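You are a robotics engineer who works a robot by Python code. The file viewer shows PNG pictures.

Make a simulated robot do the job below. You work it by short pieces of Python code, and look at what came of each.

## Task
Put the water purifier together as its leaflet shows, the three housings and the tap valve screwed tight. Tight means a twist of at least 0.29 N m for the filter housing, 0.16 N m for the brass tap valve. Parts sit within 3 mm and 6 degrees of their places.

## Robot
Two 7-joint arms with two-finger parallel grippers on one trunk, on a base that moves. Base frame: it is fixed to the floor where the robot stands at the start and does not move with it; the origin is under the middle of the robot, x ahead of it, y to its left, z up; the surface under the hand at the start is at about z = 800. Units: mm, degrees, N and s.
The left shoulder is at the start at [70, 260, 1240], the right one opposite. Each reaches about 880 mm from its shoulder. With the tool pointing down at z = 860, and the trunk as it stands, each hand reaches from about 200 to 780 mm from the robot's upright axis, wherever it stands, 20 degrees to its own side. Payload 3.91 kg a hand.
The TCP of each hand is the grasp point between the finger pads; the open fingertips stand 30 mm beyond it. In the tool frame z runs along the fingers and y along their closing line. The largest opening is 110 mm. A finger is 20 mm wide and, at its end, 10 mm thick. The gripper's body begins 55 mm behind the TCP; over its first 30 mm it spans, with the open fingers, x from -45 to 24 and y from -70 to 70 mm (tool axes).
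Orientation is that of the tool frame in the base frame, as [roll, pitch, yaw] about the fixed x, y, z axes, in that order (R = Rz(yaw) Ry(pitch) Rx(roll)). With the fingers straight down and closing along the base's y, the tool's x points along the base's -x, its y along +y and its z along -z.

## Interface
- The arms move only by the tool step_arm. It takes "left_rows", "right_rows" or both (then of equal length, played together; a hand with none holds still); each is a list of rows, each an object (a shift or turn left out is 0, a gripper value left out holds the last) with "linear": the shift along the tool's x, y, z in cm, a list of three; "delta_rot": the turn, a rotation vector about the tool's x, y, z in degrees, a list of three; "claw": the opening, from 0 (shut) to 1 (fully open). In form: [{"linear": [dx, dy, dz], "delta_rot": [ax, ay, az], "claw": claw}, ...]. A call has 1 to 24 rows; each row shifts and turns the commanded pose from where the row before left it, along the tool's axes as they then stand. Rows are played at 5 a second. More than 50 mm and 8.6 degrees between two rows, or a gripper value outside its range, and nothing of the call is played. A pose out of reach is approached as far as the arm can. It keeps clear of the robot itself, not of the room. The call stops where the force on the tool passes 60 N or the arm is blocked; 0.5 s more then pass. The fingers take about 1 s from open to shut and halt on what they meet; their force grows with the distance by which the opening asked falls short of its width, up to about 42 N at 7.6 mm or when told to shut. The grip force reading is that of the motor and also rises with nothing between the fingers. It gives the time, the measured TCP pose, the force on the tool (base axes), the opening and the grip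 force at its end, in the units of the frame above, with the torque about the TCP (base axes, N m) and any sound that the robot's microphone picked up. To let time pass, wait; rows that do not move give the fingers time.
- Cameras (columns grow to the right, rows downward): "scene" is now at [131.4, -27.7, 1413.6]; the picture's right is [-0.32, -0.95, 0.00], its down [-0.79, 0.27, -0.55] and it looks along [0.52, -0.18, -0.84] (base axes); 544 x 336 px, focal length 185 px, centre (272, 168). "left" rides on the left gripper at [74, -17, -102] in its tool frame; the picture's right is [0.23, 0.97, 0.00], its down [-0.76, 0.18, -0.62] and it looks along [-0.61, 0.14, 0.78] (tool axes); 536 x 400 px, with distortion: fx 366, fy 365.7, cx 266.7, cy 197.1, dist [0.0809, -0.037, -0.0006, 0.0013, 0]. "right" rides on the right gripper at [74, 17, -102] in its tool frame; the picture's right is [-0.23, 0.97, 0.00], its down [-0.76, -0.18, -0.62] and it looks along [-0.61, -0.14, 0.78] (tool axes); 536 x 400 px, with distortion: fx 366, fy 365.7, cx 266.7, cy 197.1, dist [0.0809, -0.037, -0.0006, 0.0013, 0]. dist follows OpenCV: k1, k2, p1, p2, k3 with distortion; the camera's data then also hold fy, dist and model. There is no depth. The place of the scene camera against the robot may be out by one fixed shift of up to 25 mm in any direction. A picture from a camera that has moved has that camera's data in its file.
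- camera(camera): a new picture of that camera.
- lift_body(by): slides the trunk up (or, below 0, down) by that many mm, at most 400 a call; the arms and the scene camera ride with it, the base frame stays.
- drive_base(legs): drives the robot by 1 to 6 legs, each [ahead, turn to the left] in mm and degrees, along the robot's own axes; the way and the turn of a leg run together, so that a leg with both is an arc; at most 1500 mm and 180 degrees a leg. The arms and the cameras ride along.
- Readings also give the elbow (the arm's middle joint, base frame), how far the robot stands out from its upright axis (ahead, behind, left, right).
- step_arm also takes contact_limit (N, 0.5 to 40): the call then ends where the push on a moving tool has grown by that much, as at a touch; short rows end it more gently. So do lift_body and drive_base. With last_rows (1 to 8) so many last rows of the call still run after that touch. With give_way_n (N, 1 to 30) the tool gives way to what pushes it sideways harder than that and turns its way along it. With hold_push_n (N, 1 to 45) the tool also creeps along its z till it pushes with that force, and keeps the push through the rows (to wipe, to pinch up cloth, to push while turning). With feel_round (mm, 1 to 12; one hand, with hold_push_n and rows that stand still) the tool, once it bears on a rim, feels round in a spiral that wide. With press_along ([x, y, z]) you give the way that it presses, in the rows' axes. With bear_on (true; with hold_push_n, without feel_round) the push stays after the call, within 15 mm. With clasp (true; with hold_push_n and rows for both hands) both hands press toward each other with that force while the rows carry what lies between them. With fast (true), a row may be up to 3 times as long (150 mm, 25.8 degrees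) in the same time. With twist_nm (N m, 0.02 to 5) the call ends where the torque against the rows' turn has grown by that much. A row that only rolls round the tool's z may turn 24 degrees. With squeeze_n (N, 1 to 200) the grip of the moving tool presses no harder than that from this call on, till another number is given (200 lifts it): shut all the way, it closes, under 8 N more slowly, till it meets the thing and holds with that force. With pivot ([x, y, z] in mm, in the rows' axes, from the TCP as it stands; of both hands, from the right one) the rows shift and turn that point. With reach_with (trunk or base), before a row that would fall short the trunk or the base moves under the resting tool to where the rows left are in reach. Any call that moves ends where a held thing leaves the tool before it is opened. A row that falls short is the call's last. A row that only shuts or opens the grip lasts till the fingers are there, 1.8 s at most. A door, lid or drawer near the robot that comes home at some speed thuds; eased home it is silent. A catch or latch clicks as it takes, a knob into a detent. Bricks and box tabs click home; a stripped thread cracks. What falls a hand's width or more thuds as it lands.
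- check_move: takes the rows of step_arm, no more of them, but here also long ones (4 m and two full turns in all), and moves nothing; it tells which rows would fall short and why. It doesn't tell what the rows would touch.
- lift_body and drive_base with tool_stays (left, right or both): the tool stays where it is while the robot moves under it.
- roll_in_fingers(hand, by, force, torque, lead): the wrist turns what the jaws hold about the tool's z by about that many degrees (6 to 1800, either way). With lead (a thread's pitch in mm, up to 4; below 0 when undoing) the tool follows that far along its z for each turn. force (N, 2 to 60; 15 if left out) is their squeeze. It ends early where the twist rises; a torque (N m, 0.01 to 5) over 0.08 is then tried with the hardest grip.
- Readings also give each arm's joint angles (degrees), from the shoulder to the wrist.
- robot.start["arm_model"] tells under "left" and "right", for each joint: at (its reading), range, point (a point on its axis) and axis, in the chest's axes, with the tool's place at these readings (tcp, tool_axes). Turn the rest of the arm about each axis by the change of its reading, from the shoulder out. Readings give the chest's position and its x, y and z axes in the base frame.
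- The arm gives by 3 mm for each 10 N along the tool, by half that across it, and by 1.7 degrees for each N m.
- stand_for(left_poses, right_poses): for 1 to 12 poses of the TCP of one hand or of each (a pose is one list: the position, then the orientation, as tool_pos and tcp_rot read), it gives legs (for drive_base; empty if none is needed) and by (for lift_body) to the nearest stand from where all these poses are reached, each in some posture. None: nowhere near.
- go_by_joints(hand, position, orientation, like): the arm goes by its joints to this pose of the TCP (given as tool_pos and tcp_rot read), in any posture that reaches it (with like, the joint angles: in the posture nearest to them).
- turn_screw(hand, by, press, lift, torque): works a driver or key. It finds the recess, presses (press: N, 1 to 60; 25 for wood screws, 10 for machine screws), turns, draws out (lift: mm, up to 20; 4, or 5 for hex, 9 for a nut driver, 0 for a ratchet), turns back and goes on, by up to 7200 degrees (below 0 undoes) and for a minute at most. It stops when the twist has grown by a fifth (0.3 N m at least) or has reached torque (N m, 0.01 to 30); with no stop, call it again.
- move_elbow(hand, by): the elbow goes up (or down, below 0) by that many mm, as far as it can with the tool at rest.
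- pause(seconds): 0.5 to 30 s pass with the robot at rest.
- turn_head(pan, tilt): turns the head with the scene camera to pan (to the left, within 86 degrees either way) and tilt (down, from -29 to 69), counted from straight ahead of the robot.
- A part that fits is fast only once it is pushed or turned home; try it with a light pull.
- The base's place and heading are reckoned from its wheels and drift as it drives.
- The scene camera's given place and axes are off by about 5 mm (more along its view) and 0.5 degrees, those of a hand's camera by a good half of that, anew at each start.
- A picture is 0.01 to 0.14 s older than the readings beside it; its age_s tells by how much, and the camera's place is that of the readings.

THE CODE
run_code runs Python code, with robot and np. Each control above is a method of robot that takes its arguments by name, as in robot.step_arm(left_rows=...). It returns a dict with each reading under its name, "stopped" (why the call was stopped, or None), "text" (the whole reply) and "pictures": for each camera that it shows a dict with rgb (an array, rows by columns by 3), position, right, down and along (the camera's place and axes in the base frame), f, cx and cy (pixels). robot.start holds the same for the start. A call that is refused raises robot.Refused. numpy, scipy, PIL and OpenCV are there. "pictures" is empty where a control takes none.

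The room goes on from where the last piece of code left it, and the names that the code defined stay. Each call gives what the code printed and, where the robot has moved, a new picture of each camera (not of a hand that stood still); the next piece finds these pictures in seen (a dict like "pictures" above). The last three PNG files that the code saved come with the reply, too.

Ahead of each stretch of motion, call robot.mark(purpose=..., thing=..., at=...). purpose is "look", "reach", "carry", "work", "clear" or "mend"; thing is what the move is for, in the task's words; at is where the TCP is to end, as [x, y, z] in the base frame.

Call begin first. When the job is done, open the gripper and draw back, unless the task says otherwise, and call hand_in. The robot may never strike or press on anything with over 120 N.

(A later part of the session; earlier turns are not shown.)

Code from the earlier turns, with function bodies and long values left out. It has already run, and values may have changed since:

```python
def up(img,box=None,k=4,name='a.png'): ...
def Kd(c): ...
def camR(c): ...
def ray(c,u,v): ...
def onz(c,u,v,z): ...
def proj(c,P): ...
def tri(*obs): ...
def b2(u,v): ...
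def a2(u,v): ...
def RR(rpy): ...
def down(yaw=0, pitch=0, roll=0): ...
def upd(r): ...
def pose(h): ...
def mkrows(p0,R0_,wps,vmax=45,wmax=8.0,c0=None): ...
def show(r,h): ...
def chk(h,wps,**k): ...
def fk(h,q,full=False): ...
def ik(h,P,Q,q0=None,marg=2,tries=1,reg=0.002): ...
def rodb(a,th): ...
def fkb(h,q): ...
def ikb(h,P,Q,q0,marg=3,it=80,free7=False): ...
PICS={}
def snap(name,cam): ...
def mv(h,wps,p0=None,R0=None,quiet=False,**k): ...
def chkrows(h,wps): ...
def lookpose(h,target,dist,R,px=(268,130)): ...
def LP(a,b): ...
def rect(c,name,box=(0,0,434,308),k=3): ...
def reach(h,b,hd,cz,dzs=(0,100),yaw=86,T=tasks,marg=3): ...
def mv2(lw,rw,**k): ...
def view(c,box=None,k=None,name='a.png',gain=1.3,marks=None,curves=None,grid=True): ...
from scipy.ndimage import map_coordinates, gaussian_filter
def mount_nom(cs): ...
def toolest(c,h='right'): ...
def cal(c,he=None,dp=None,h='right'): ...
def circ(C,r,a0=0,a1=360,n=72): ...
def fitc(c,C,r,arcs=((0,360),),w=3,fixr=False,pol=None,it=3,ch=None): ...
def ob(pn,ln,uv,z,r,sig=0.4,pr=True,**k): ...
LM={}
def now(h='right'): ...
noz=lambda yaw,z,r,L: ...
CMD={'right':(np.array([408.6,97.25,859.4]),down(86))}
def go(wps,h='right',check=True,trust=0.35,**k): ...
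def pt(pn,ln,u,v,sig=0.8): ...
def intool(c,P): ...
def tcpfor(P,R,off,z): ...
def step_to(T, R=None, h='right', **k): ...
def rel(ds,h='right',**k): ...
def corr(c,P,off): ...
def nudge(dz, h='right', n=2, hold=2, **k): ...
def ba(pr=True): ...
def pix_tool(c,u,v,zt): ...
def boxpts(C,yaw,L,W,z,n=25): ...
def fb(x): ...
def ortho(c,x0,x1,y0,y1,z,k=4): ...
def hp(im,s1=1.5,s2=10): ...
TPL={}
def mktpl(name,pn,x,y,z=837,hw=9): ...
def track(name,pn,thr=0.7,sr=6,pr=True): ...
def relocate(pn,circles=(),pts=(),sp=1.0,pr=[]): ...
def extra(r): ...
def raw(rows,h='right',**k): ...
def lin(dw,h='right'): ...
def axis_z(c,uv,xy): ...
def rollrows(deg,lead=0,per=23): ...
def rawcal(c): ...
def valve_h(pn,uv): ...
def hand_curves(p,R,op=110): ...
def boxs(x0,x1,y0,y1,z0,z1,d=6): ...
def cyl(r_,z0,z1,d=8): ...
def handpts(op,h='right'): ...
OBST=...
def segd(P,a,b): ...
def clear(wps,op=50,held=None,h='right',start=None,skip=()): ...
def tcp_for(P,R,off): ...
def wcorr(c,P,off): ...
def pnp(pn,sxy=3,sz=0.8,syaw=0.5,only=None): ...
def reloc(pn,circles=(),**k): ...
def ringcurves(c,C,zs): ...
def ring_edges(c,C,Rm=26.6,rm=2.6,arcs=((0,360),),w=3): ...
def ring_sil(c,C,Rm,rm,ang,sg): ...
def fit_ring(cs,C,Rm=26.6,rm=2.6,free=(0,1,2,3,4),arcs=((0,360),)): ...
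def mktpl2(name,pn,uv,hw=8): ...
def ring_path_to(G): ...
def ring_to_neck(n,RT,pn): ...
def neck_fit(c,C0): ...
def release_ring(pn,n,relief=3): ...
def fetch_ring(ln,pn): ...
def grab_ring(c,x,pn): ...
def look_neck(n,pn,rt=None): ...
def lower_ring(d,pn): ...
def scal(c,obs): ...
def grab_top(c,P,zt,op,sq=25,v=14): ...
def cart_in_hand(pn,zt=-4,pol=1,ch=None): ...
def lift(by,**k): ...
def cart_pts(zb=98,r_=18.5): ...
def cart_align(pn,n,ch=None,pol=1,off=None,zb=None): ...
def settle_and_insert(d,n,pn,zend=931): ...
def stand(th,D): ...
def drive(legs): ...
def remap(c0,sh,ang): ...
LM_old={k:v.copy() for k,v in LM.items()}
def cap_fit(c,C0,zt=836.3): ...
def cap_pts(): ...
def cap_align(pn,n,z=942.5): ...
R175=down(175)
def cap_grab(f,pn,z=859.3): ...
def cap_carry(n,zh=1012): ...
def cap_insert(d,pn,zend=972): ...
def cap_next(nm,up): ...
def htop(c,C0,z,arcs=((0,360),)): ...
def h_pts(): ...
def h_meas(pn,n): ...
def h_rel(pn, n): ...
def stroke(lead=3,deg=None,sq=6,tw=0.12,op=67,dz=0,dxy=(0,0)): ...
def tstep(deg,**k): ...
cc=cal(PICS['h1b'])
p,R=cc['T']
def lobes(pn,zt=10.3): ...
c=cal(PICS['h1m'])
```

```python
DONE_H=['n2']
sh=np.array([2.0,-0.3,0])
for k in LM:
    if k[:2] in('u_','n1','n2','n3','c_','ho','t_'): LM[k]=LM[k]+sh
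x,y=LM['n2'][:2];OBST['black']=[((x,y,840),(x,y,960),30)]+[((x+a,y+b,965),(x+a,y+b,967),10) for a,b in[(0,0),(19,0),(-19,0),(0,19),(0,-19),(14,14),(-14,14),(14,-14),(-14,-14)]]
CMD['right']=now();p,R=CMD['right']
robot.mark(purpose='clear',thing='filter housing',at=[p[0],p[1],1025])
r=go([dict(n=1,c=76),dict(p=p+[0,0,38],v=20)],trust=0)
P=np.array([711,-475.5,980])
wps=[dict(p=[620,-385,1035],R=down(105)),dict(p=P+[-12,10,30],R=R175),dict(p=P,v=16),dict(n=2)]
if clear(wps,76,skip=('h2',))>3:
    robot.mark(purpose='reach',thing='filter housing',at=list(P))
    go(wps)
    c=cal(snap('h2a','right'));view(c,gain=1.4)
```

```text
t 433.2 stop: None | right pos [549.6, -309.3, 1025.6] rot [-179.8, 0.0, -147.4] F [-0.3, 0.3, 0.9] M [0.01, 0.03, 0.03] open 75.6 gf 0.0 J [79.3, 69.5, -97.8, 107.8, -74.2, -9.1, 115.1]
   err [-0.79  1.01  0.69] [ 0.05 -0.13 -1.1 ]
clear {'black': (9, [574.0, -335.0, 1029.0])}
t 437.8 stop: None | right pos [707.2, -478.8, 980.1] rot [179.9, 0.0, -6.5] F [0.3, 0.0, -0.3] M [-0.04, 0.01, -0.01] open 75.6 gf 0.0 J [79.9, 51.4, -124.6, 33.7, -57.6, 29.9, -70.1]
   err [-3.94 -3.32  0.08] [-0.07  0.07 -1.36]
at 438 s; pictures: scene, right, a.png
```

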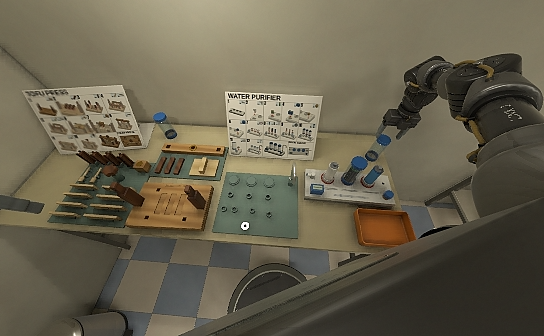

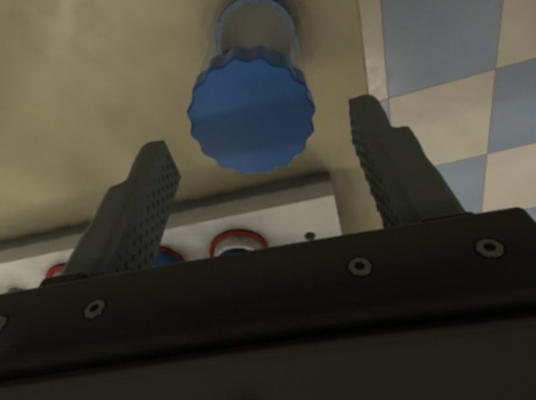

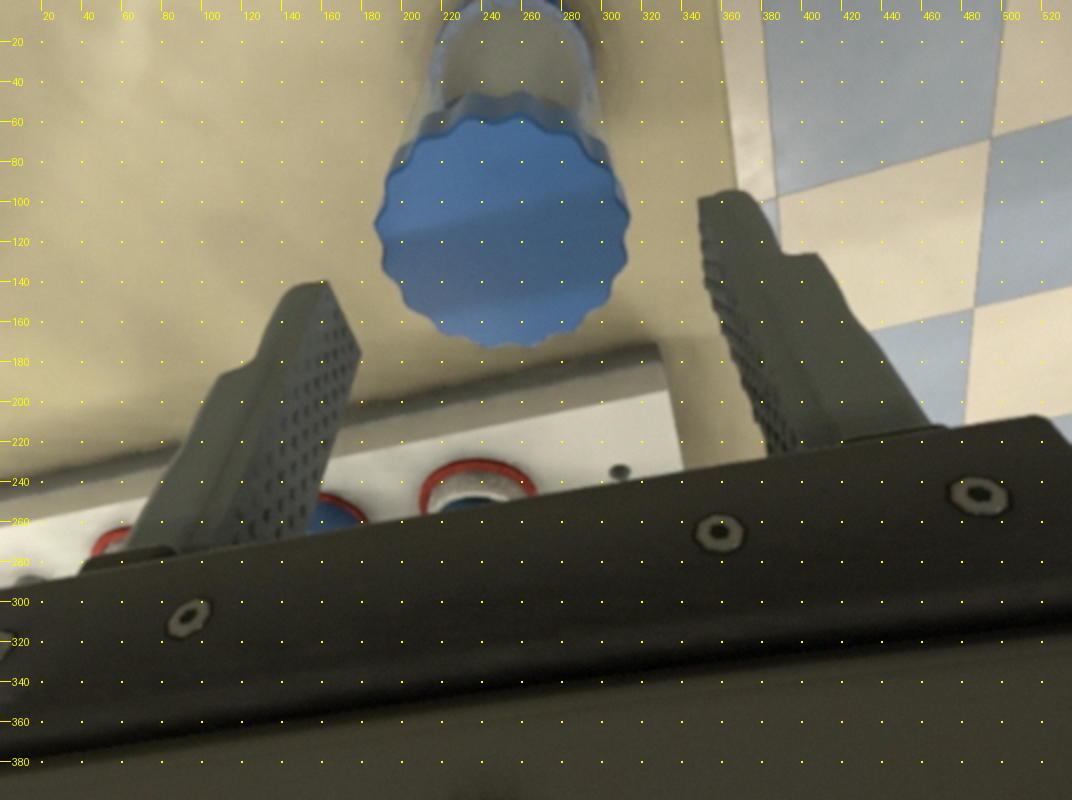

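```python
f=htop(c,onz(c,250,115,932),932);print(f['C'],f['r'],intool(c,f['C']))
g=fitc(c,[*f['C'][:2],814],24.8,w=5,pol=1,ch=[-1,0,1],arcs=((-120,-20),(20,100)),fixr=True);print('inner',g['C'],g['r'],g['rms'])
q=fitc(c,[*LM['n3'][:2],838.5],29,w=4,pol=-1,ch=[1,-1,0],arcs=((-90,40),),fixr=True);print(q['C']-LM['n3'])
N=LM['n2']+(q['C']-LM['n3'])*[1,1,0]
view(c,(140,215,280,275),gain=1.8,curves=[proj(c,circ([*N[:2],846],28.8,-80,0,12))])
chkrows('right',[dict(p=[*f['C'][:2],942],R=R175,n=1)])
```

```text
[ 708.71 -476.38  932.  ] 28.309241062172674 [ 1.42 -2.67 48.07]
inner [ 707.89 -475.64  814.  ] 24.8 0.24963978235633952
[ -2.4    0.16 -16.  ]
1 every row is in reach
at 438 s; pictures: scene, a.png
```

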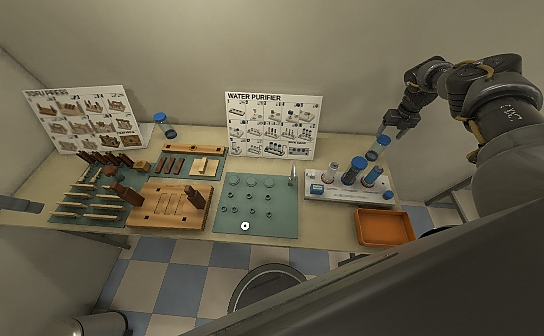

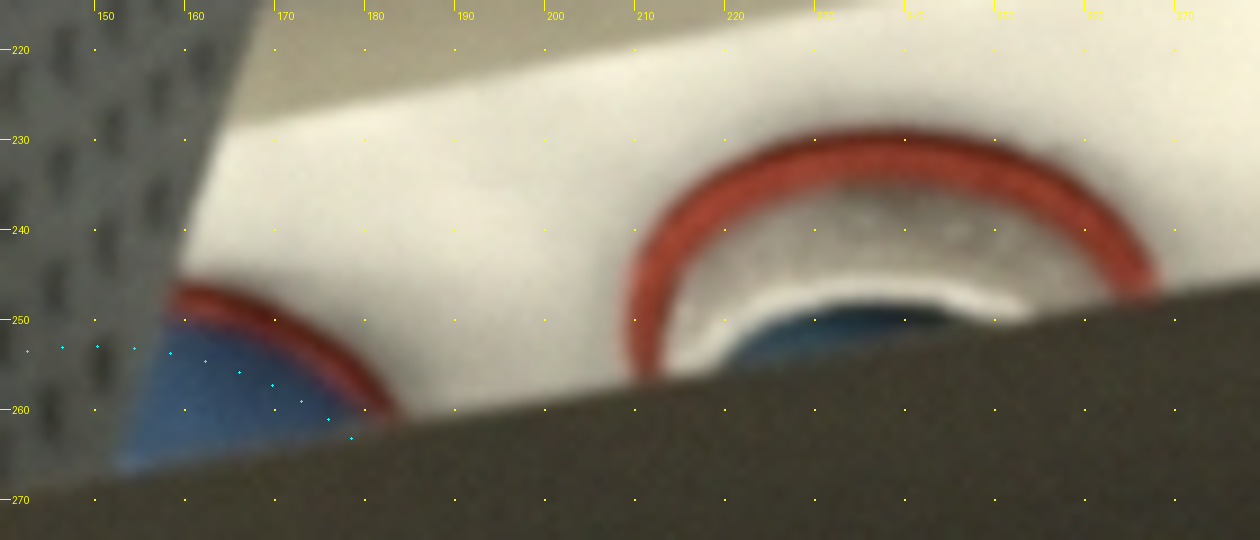

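```python
q=fitc(c,LM['n3'],20.75,w=4,pol=1,ch=[1,0,0],arcs=((-75,20),),fixr=True);print(q['C']-LM['n3'],q['rms'])
off=(q['C']-LM['n3'])*[1,1,0]
N=LM['n2']+off;N3=LM['n3']+off
cv=[q['pts']]+[proj(c,circ([*N[:2],z],28.8,-60,20,16)) for z in(841,846)]+[proj(c,circ([*N3[:2],z],r_,-100,50,30)) for z,r_ in((837,29.5),(840.5,24.5))]
view(c,(140,215,280,275),gain=1.8,curves=cv)
cc=cal(PICS['h1a'])
q=fitc(cc,LM_old['n2']+[5.9,5.2,0],20.75,w=4,pol=1,ch=[1,0,0],arcs=((-70,70),),fixr=True);print(q['C'],q['rms']);N=q['C']
view(cc,(250,160,340,230),gain=1.5,name='b.png',curves=[q['pts']]+[proj(cc,circ([*N[:2],z],r_,-80,80,30)) for z,r_ in((837,29.5),(840.5,24.5),(854.5,23.4))])
```

```text
[-1.46 -0.18  0.  ] 0.11234474899439685
[ 549.01 -310.52  854.5 ] 0.12360962380935434
at 438 s; pictures: a.png, b.png
```

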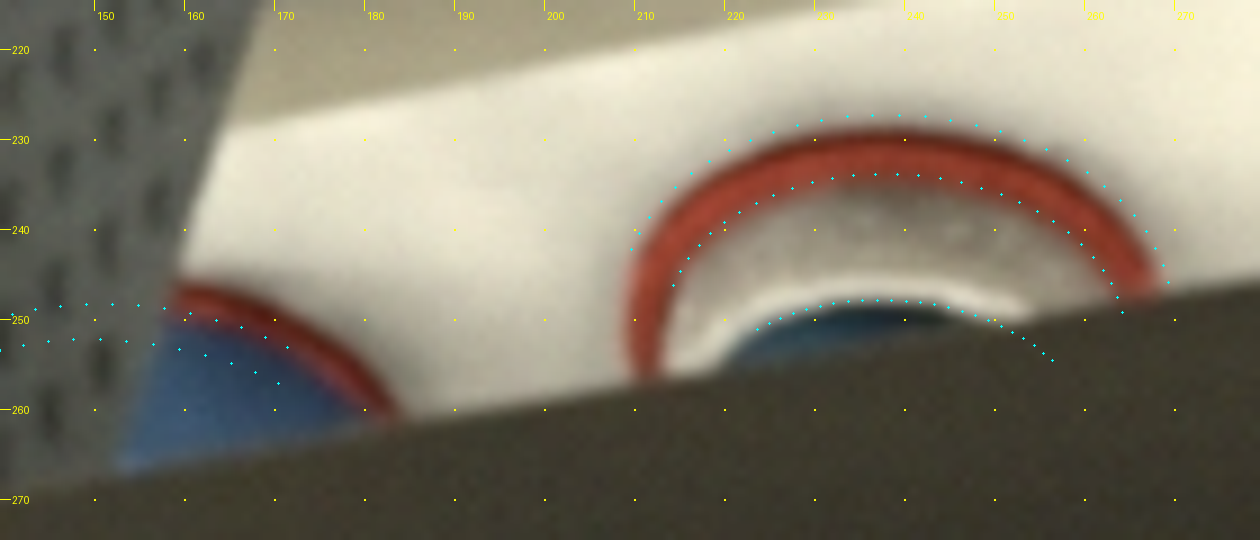

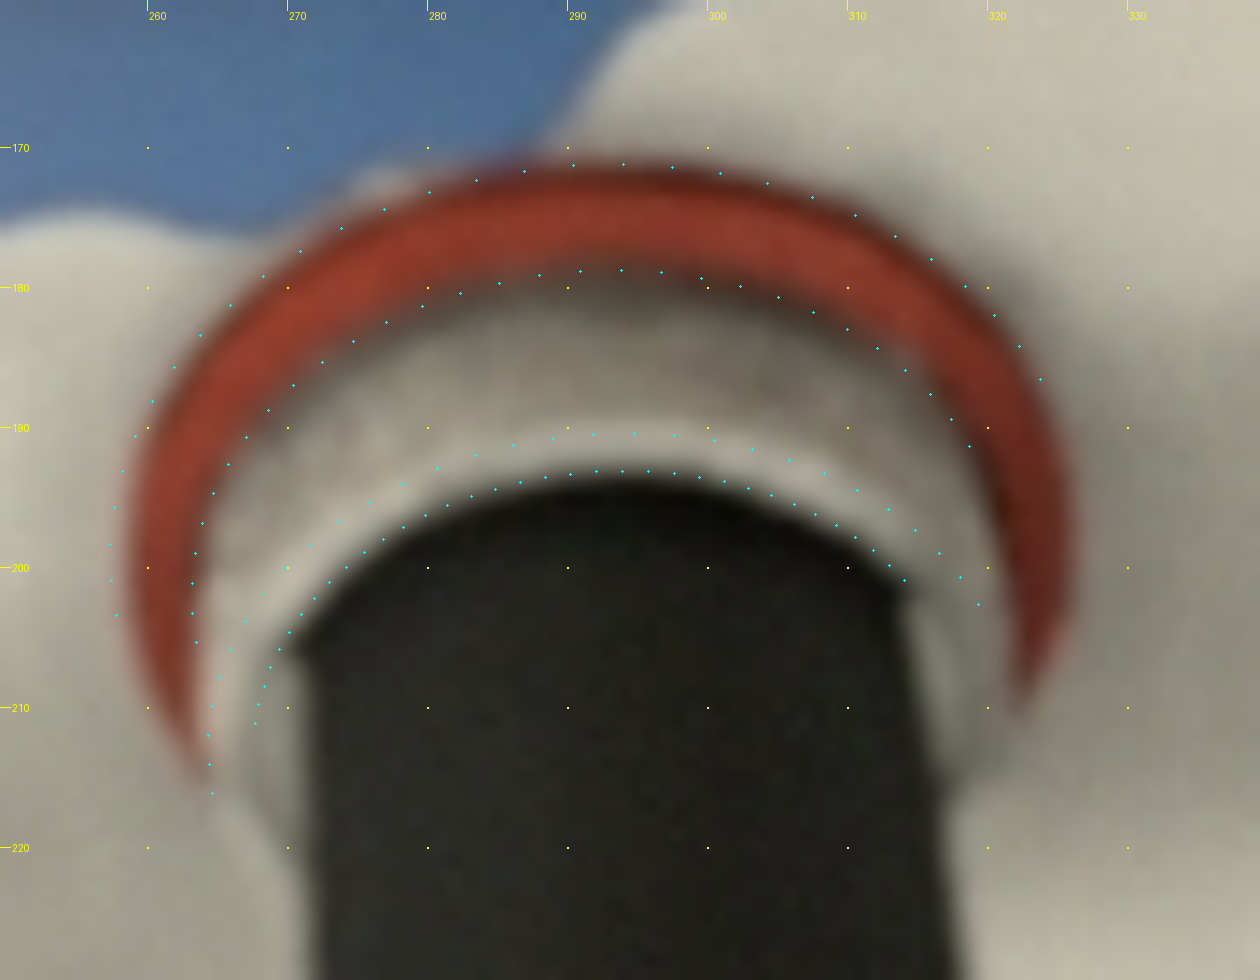

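```python
p,R=CMD['right'];CMD['right']=(np.array([710.0,-475.3,980.3]),now()[1])
P=np.array([708.5,-476.2,942])
robot.mark(purpose='reach',thing='filter housing',at=list(P))
r=go([dict(p=P+[0,0,24],n=1,c=72,R=R175),dict(p=P,v=12),dict(n=1)])
c=cal(snap('h2b','right'));p,R=c['T']
f=htop(c,P,932,arcs=((-70,60),(110,240)));print(intool(c,f['C']),f['r'],f['C'])
g2=fitc(c,[*P[:2],801],28.8,w=5,pol=-1,ch=[-1,0,1],arcs=((-70,60),),fixr=True);print('outer',intool(c,g2['C']),g2['r'],g2['rms'])
view(c,(150,0,370,260),gain=1.6,curves=[f['pts'],g2['pts']])
```

```text
t 439.1 stop: None | right pos [705.1, -478.5, 942.0] rot [179.9, 0.1, -5.0] F [0.8, 0.2, 0.0] M [0.02, 0.0, 0.0] open 71.7 gf 0.1 J [72.5, 47.0, -127.7, 25.7, -50.3, 36.4, -68.2]
   err [-3.65 -2.73 -0.25] [-0.1   0.03  0.05]
[ 3.09 -3.7   9.74] 28.102204491497442 [ 708.24 -475.52  932.  ]
outer [  3.51  -3.86 140.74] 28.8 0.54151710145593
at 439 s; pictures: scene, right, a.png
```

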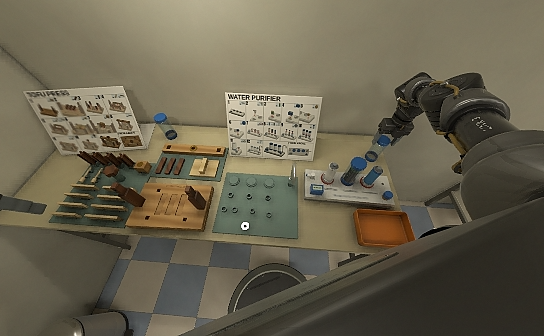

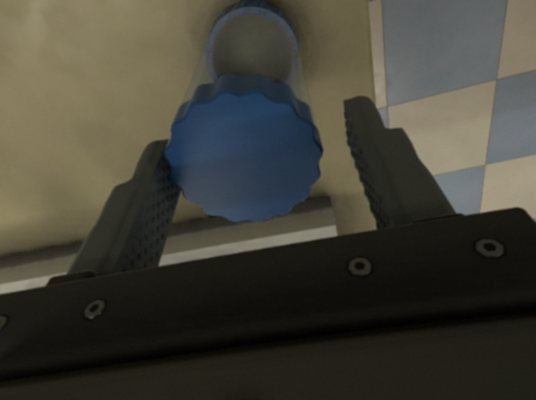

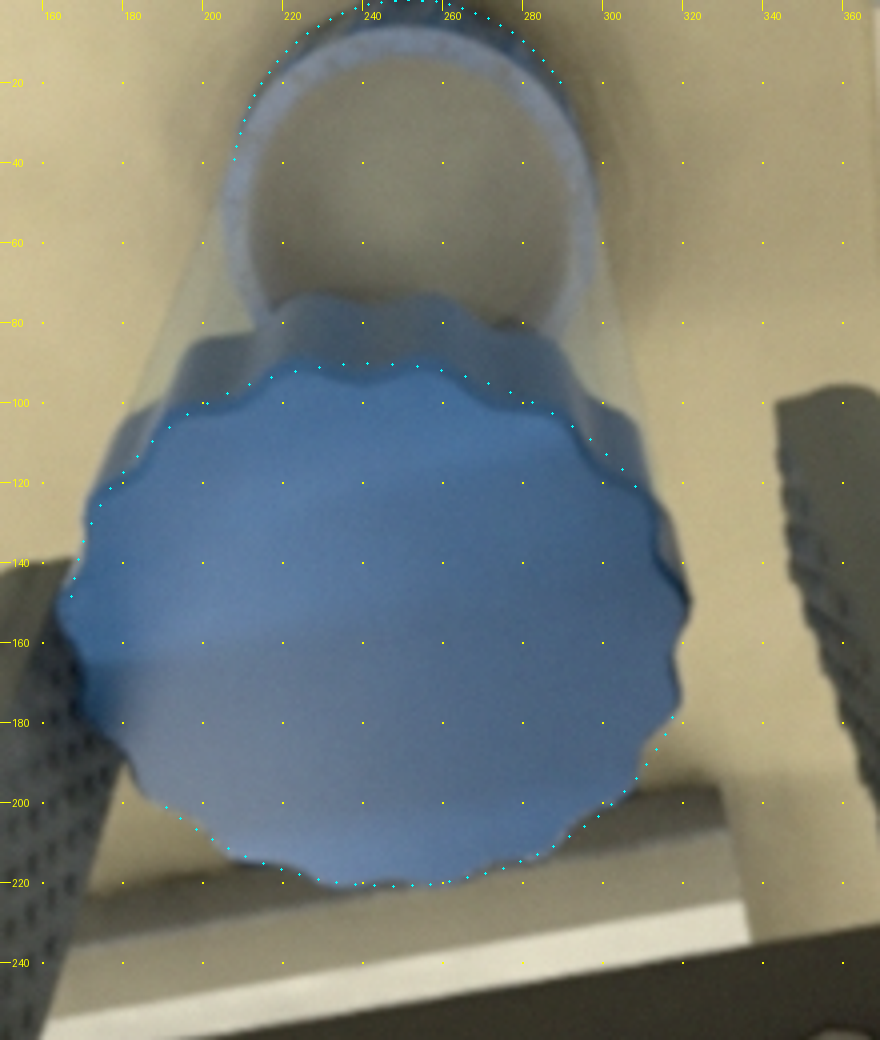

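```python
CMD['right']=now()
d=c['T'][1].apply([3.2,-3.7,0]);print(d)
r=rel([dict(d=[d[0],d[1],0],n=1),dict(n=1),dict(c=0,n=1)],squeeze_n=20)
def h_inhand(pn):
    c=cal(snap(pn,'right'));p,R=c['T'];yaw=np.degrees(np.arctan2(*R.as_matrix()[1::-1,0]))
    f=htop(c,p,932,arcs=((yaw-65,yaw+65),(yaw+115,yaw+245)));print('top',intool(c,f['C']),f['r'],f['C'])
    g2=fitc(c,[*f['C'][:2],801],28.8,w=4,pol=-1,ch=[-1,0,1],arcs=((yaw-65,yaw+65),),fixr=True);print('outer',intool(c,g2['C']),g2['r'],g2['rms'])
    view(c,(150,0,370,260),gain=1.6,curves=[f['pts'],g2['pts']]);return c,f,g2
c,f,g2=h_inhand('h2c')
```

```text
[ 3.51  3.41 -0.01]
t 441.3 stop: None | right pos [707.2, -476.5, 943.6] rot [179.7, -0.3, -5.1] F [0.7, 0.4, 0.0] M [0.02, 0.0, -0.02] open 56.5 gf 20.5 J [72.4, 46.3, -127.8, 25.0, -50.4, 36.4, -68.0]
   err [-0.77 -1.27  1.16] [-0.21 -0.31 -0.04]
top [ 0.11 -0.55 10.91] 28.45132089177263 [ 707.8  -476.31  932.  ]
outer [ -0.44  -1.25 141.9 ] 28.8 0.4213504134591122
at 441 s; pictures: scene, right, a.png
```

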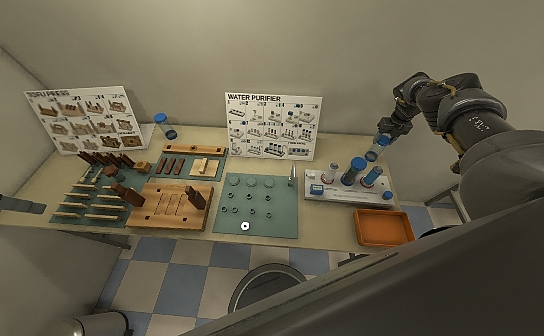

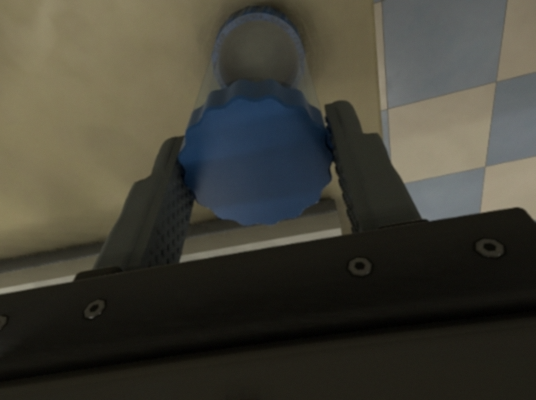

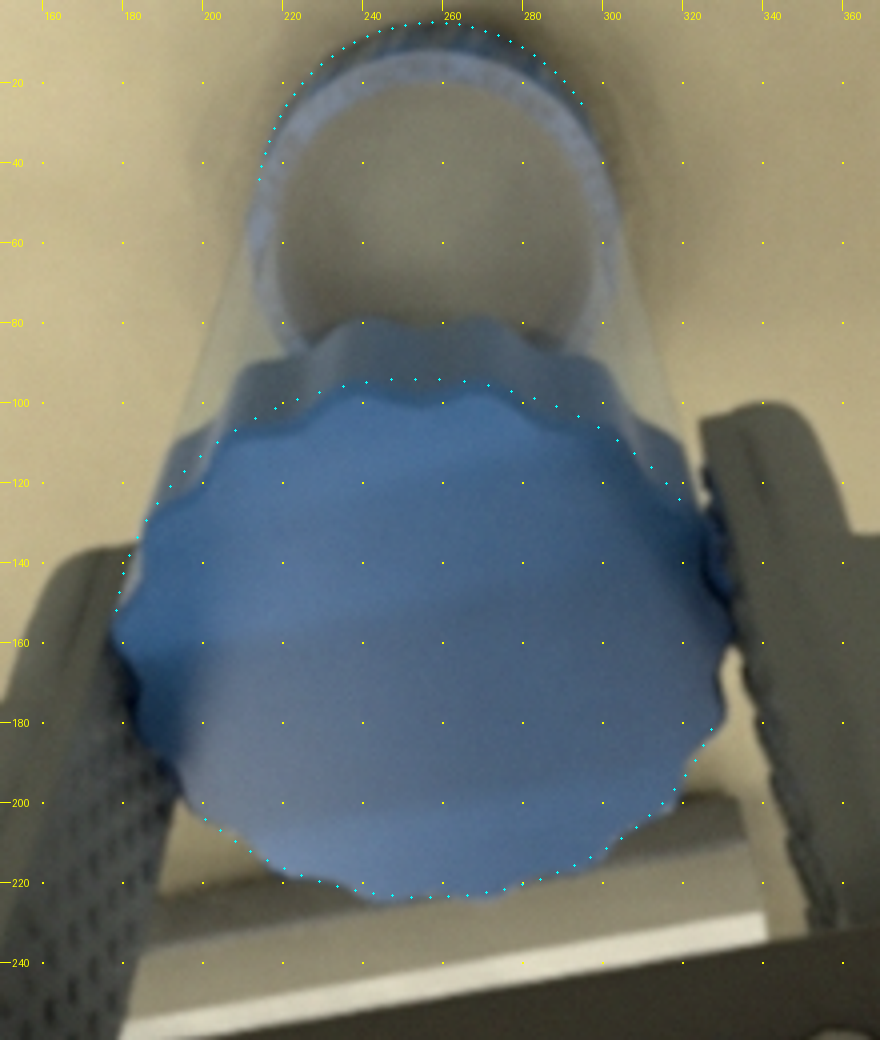

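```python
OBST.pop('h2',None)
HB=np.array([-0.2,-0.7,142.0])
p,R=CMD['right'];N=LM['n3']-[0.7,0,0]
P=np.r_[(N-R175.apply(HB))[:2],1109]
wps=[dict(p=p+[0,0,30],v=15),dict(p=[675,-462,1060],R=R175),dict(p=[615,-432,1113]),dict(p=P+[8,-4,9]),dict(p=P,n=2),dict(n=2)]
if clear(wps,58,held=h_pts())>5:
    robot.mark(purpose='carry',thing='filter housing',at=list(P))
    r=go(wps)
    c=cal(snap('h2d','right'))
    g=fitc(c,[*N[:2],942.5],18.5,w=4,pol=1,ch=[1,1,0],arcs=((70,280),),fixr=True);p,R=c['T'];print(g['C'],g['rms'],'d',g['C']-p-R.apply(HB))
    view(c,(150,0,370,160),gain=1.6,curves=[g['pts']])
```

```text
clear {'blue': (20, [569.0, -410.0, 1117.0]), 'black': (29, [542.0, -397.0, 1109.0])}
t 444.3 stop: None | right pos [543.9, -397.0, 1108.4] rot [-179.8, 0.1, -5.0] F [-0.3, 0.7, -0.8] M [0.01, -0.02, 0.02] open 56.5 gf 20.3 J [107.6, 81.6, -115.7, 108.2, -81.4, -0.1, -38.8]
   err [ 1.69 -1.01 -1.45] [0.11 0.12 0.04]
[ 541.54 -395.    942.5 ] 0.11804737710752201 d [ -1.84   1.84 -23.05]
at 444 s; pictures: scene, right, a.png
```

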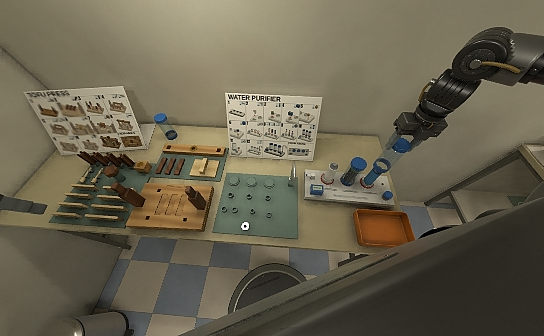

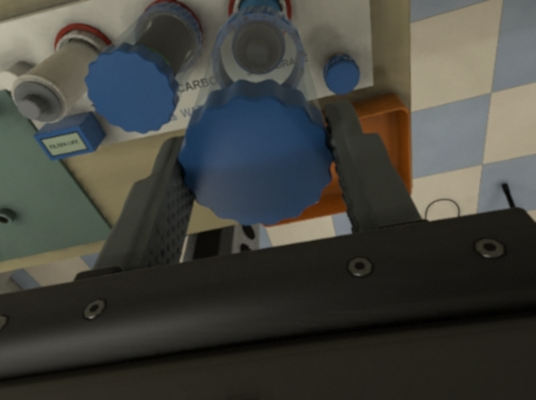

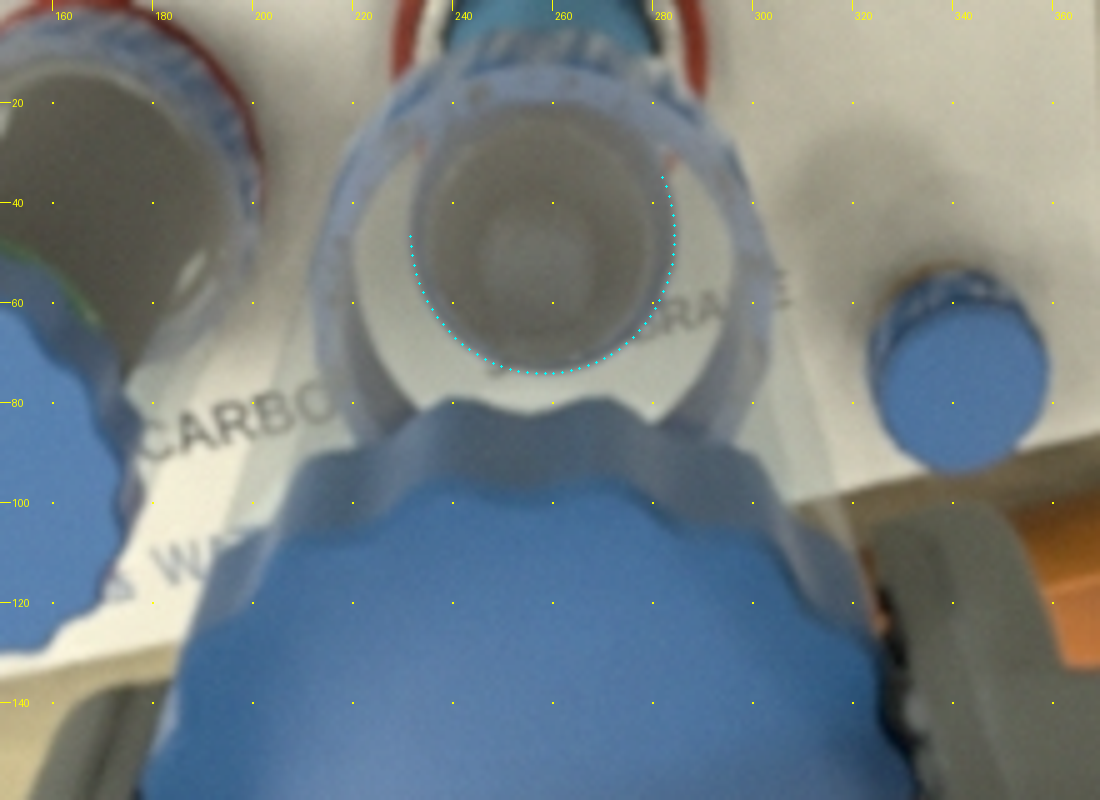

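```python
for pn in('c10','c11'):
    cc=cal(PICS[pn]);a=-5
    q=fitc(cc,LM['n3']-[2,0,0],20.75,w=4,pol=1,arcs=((a-75,a+75),),fixr=True,ch=[1,0,0]);hs=fitc(cc,[*(LM['hole_s']-[2,0,0])[:2],837],5.3,w=5,pol=1)
    print(pn,q['C'],q['n'],hs['C'],hs['r'],hs['C']-q['C'])
HS_N3=hs['C']-q['C']
robot.mark(purpose='carry',thing='filter housing',at=[N[0],N[1],1001])
r=rel([dict(d=[-1.5,1.5,-20],v=12),dict(d=[0,0,-66],v=22),dict(d=[0,0,-20],v=10),dict(n=2)])
def n3_meas(pn):
    c=cal(snap(pn,'right'));p,R=c['T']
    hs=fitc(c,[*LM['hole_s'][:2],837],5.3,w=6,pol=1);Nn=hs['C']-HS_N3
    g2=fitc(c,p+R.apply(HB),28.8,w=3,pol=-1,ch=[-1,0,1],arcs=((-80,65),),fixr=True)
    Q=track('u_NE',pn)
    print('tool',p,'hole',hs['C'],hs['r'],'neck',Nn,'ring',intool(c,g2['C']),'d',Nn-(p+R.apply(HB)))
    view(c,(70,0,450,160),gain=1.5,curves=[hs['pts'],g2['pts']]);return c,Nn-(p+R.apply(HB))
c,d=n3_meas('h2e')
```

```text
c10 [ 541.1  -396.08  854.5 ] 34 [ 535.61 -464.63  837.  ] 5.268436569775052 [ -5.49 -68.55 -17.5 ]
c11 [ 541.27 -395.71  854.5 ] 35 [ 535.77 -464.39  837.  ] 5.31247477384666 [ -5.5  -68.69 -17.5 ]
t 446.2 stop: None | right pos [541.0, -397.4, 1002.5] rot [-179.8, 0.0, -5.0] F [-0.3, 0.4, 0.2] M [-0.01, 0.0, 0.01] open 56.5 gf 20.8 J [92.3, 76.9, -122.8, 101.5, -59.9, -5.2, -41.8]
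   err [-0.31 -2.27 -0.81] [ 0.09 -0.03  0.06]
tool [ 540.91 -397.94 1001.68] hole [ 534.7  -464.28  837.  ] 5.306728982704585 neck [ 540.2 -395.6  854.5] ring [ -0.11  -1.26 142.  ] d [-0.55  1.3  -5.18]
at 446 s; pictures: scene, right, a.png
```

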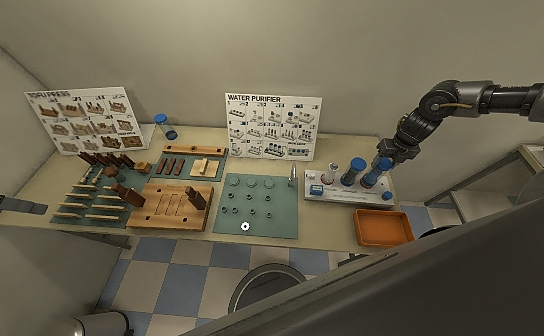

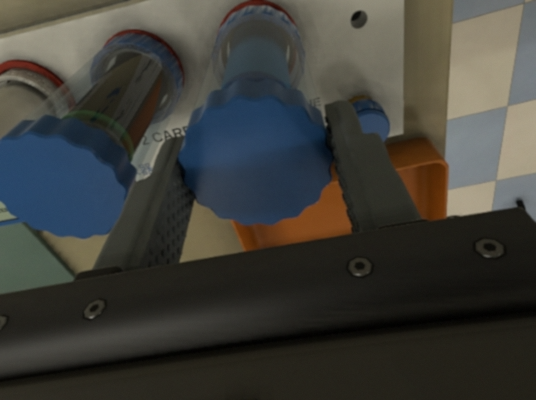

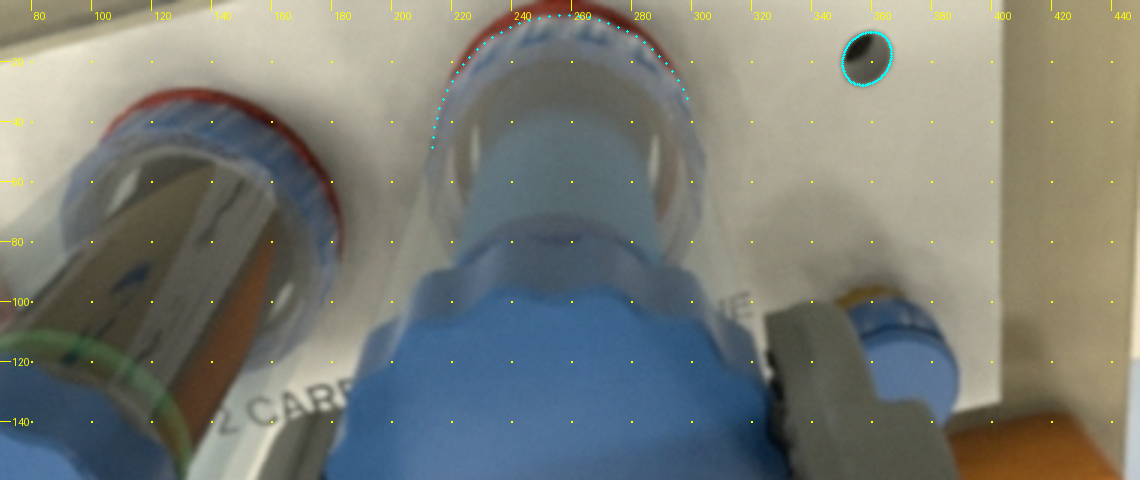

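```python
HB=np.array([-0.1,-1.0,142.0])
robot.mark(purpose='work',thing='filter housing',at=[540.5,-396.5,996])
r=rel([dict(d=[-0.5,1.0,-1],n=1),dict(n=1),dict(d=[0,0,-14],v=2)],contact_limit=5,trust=0)
c,d=n3_meas('h2f')
```

```text
t 447.7 stop: stopped in row 5 (right hand): the force on the tool changed by as much as was asked; the commanded pose now lies on the row's line, as far along as the tool got | right pos [541.5, -394.8, 1000.0] rot [-179.9, 0.1, -5.0] F [-0.5, 0.0, 0.6] M [-0.03, 0.02, 0.02] open 56.5 gf 20.4 J [89.2, 77.1, -118.8, 101.6, -61.0, -5.8, -41.7]
    ["stopped in row 5 (right hand): the force on the tool changed by as much as was asked; the commanded pose now lies on the row's line, as far along as the tool got"]
tool [ 541.06 -395.53 1000.9 ] hole [ 536.15 -464.68  837.  ] 5.292677252978369 neck [ 541.65 -395.99  854.5 ] ring [ -0.13  -1.11 142.  ] d [ 0.75 -1.58 -4.4 ]
at 448 s; pictures: scene, a.png
```

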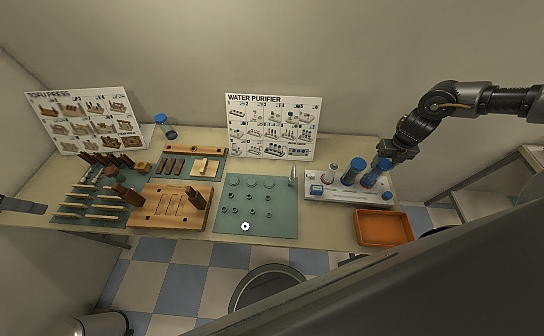

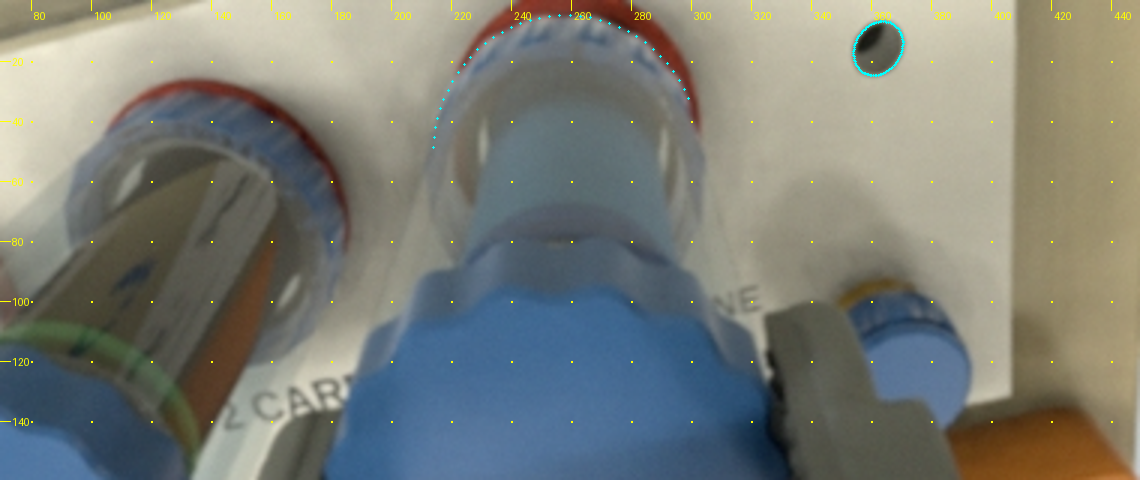

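```python
robot.mark(purpose='work',thing='filter housing',at=[541.8,-397,996])
r=rel([dict(d=[0.7,-1.4,0.8],n=1),dict(n=2)],trust=0)
c,d=n3_meas('h2g')
if np.linalg.norm(d[:2])<1.1:
    r=rel([dict(d=[d[0]*.6,d[1]*.6,-1],n=1),dict(d=[0,0,-10],v=1.5)],contact_limit=5,trust=0)
    c,d=n3_meas('h2h')
```

```text
t 448.3 stop: None | right pos [542.3, -397.4, 1001.2] rot [-179.8, 0.0, -5.0] F [-0.4, -0.7, 0.1] M [0.0, -0.03, -0.01] open 56.5 gf 20.9 J [89.3, 77.3, -118.7, 101.3, -61.0, -5.6, -42.1]
   err [-0.23 -0.75 -1.  ] [ 0.05 -0.02 -0.01]
tool [ 541.53 -397.68 1000.69] hole [ 535.47 -464.46  837.  ] 5.300309143725626 neck [ 540.97 -395.77  854.5 ] ring [ -0.11  -1.1  142.  ] d [-0.44  0.68 -4.2 ]
t 450.2 stop: stopped in row 7 (right hand): the force on the tool changed by as much as was asked; the commanded pose now lies on the row's line, as far along as the tool got | right pos [541.3, -396.5, 993.9] rot [-179.9, 0.1, -4.9] F [0.3, -0.8, -0.1] M [-0.01, 0.09, 0.01] open 56.5 gf 20.4 J [88.3, 76.8, -118.9, 100.8, -60.0, -5.8, -42.2]
    ["stopped in row 7 (right hand): the force on the tool changed by as much as was asked; the commanded pose now lies on the row's line, as far along as the tool got"]
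tool [ 541.28 -396.56  994.31] hole [ 536.28 -464.73  837.  ] 5.304982217250336 neck [ 541.78 -396.04  854.5 ] ring [  0.78   0.01 142.  ] d [ 0.72 -0.54  2.19]
at 450 s; pictures: scene, right, a.png
```

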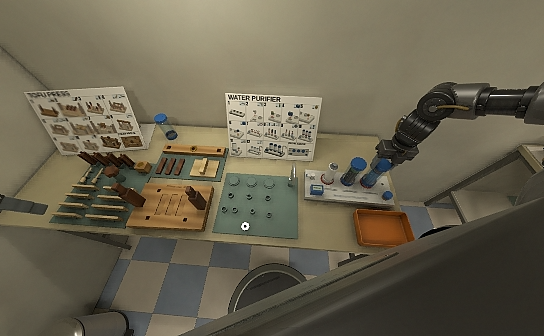

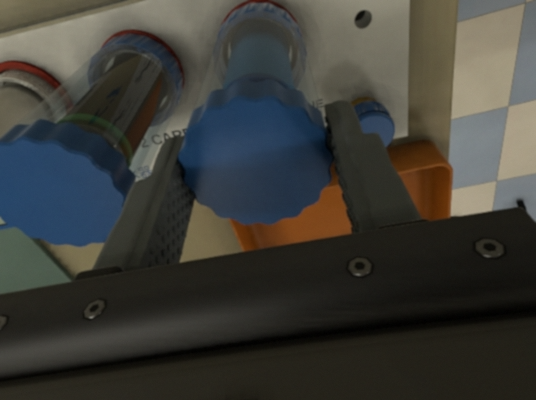

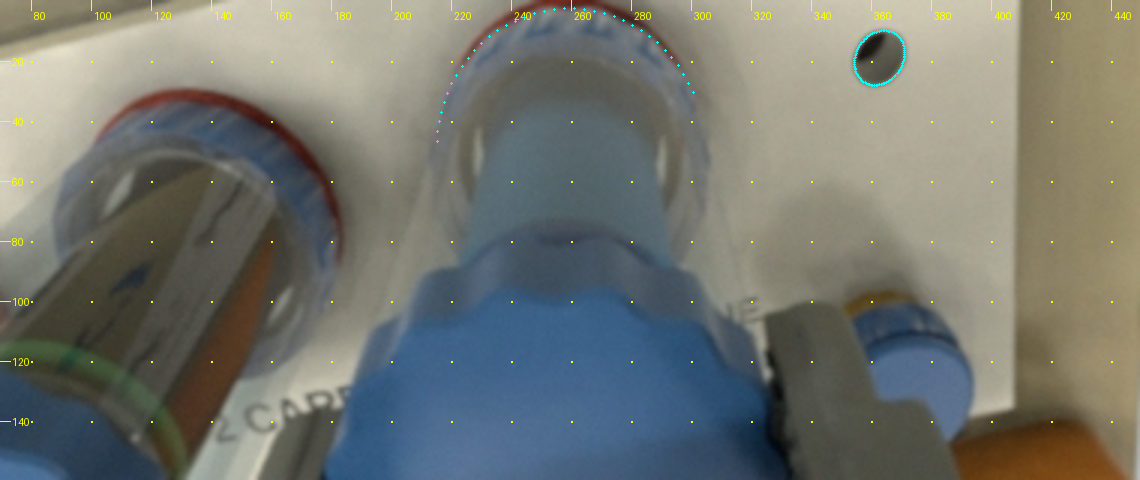

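```python
robot.mark(purpose='work',thing='filter housing',at=[541.5,-396.5,987])
r=raw(rollrows(203,0),hold_push_n=4,twist_nm=0.12)
c=cal(snap('h2i','right'));p,R=c['T'];yaw=np.degrees(np.arctan2(*R.as_matrix()[1::-1,0]))
f=htop(c,p,p[2]-11,arcs=((yaw-65,yaw+65),(yaw+115,yaw+245)));print('top',intool(c,f['C']),f['r'],'tool',p)
view(c,gain=1.4)
```

```text
t 452.6 stop: None | right pos [543.8, -396.8, 993.6] rot [-180.0, 0.0, 151.8] F [4.7, -2.5, 1.9] M [-0.02, 0.04, 0.0] open 56.5 gf 20.4 J [70.9, 77.8, -96.6, 99.7, -65.6, -8.1, 158.9]
    ["right joints allow a turn about the tool's z of: [10.0, -330.0]"]
top [-0.07 -0.49 11.  ] 28.122352130671324 tool [ 544.13 -397.11  993.61]
at 453 s; pictures: scene, right, a.png
```

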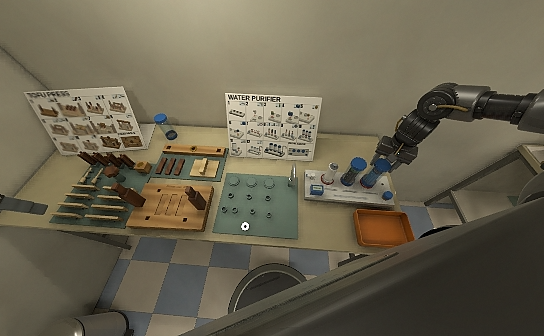

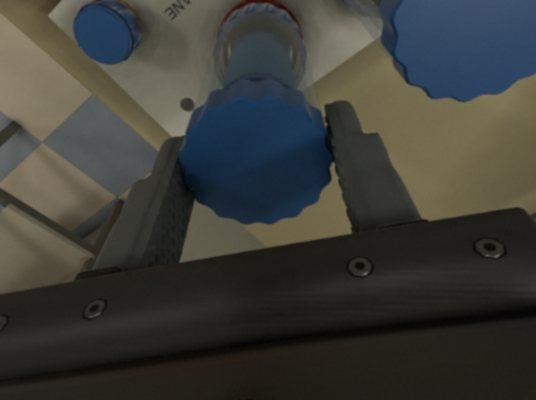

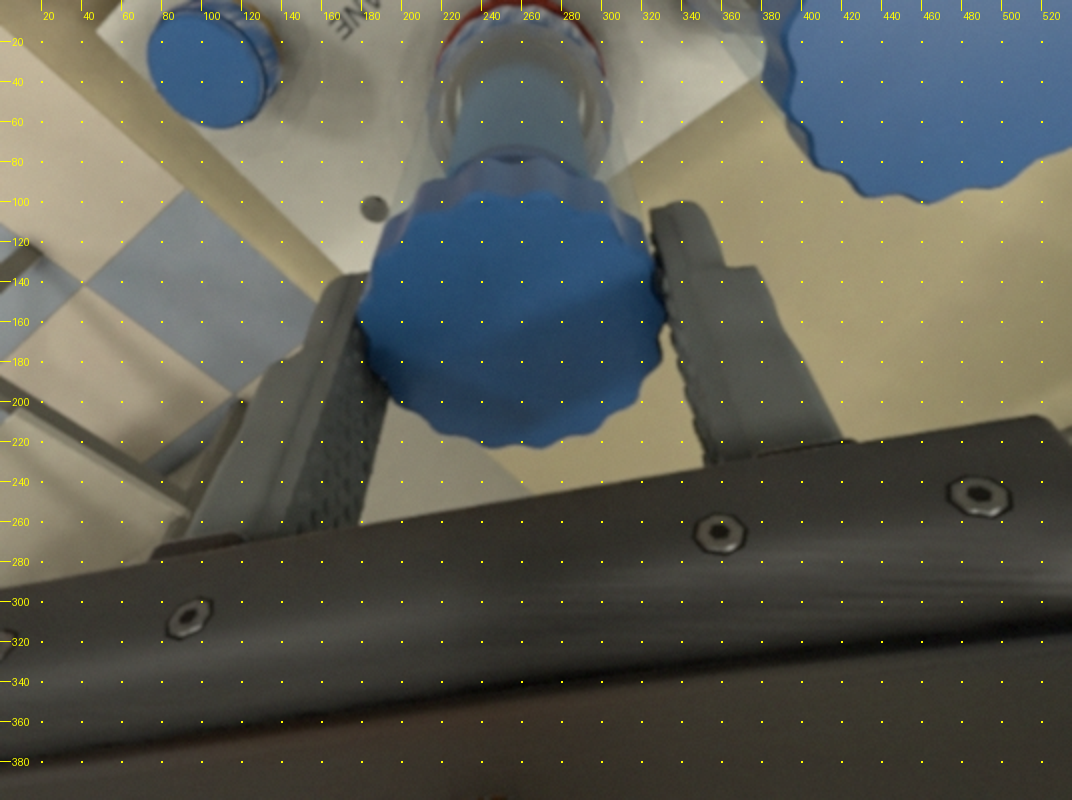

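```python
def h_top(pn,zt=11):
    c=cal(snap(pn,'right'));p,R=c['T'];yaw=np.degrees(np.arctan2(*R.as_matrix()[1::-1,0]))
    f=htop(c,p,p[2]-zt,arcs=((yaw-65,yaw+65),(yaw+115,yaw+245)));print('top',intool(c,f['C']),round(f['r'],2),'tool',p);return c
r=stroke(lead=2.9,dz=0.5,dxy=(0.3,-0.2));c=h_top('h2j')
if not r['stopped']:
    r=stroke(lead=2.9,dz=0.2);c=h_top('h2k')
view(c,gain=1.4)
```

```text
t 457.6 stop: None | right pos [542.0, -397.1, 992.5] rot [179.8, -0.2, 113.8] F [0.8, 0.3, 0.9] M [0.01, 0.0, -0.02] open 57.6 gf 6.7 J [81.1, 77.4, -110.1, 100.1, -61.6, -6.7, -162.3]
    ["right joints allow a turn about the tool's z of: [330.0, -10.0]"]
t 461.2 stop: None | right pos [541.6, -396.8, 990.5] rot [-179.9, 0.3, 148.4] F [0.1, -0.1, 2.2] M [0.11, 0.03, 0.09] open 57.5 gf 7.1 J [69.6, 77.7, -95.6, 99.5, -65.3, -8.4, 162.1]
    ["right joints allow a turn about the tool's z of: [10.0, -330.0]"]
top [-0.9   0.55 11.  ] 29.31 tool [ 542.18 -397.18  990.42]
t 466.4 stop: None | right pos [542.0, -396.0, 991.9] rot [180.0, -0.1, 113.4] F [0.9, 0.6, 1.1] M [0.01, -0.06, 0.01] open 57.1 gf 7.2 J [85.3, 76.9, -115.3, 100.5, -60.7, -6.1, -160.9]
    ["right joints allow a turn about the tool's z of: [330.0, -10.0]"]
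t 469.8 stop: None | right pos [541.8, -397.0, 987.8] rot [-179.9, 0.1, 149.7] F [-0.2, -0.4, 0.6] M [0.01, -0.09, 0.04] open 57.1 gf 7.5 J [68.7, 77.7, -94.6, 99.5, -65.5, -8.5, 160.8]
    ["right joints allow a turn about the tool's z of: [10.0, -330.0]"]
top [-1.46 -0.54 11.  ] 29.29 tool [ 542.35 -397.17  988.18]
at 470 s; pictures: scene, right, a.png
```

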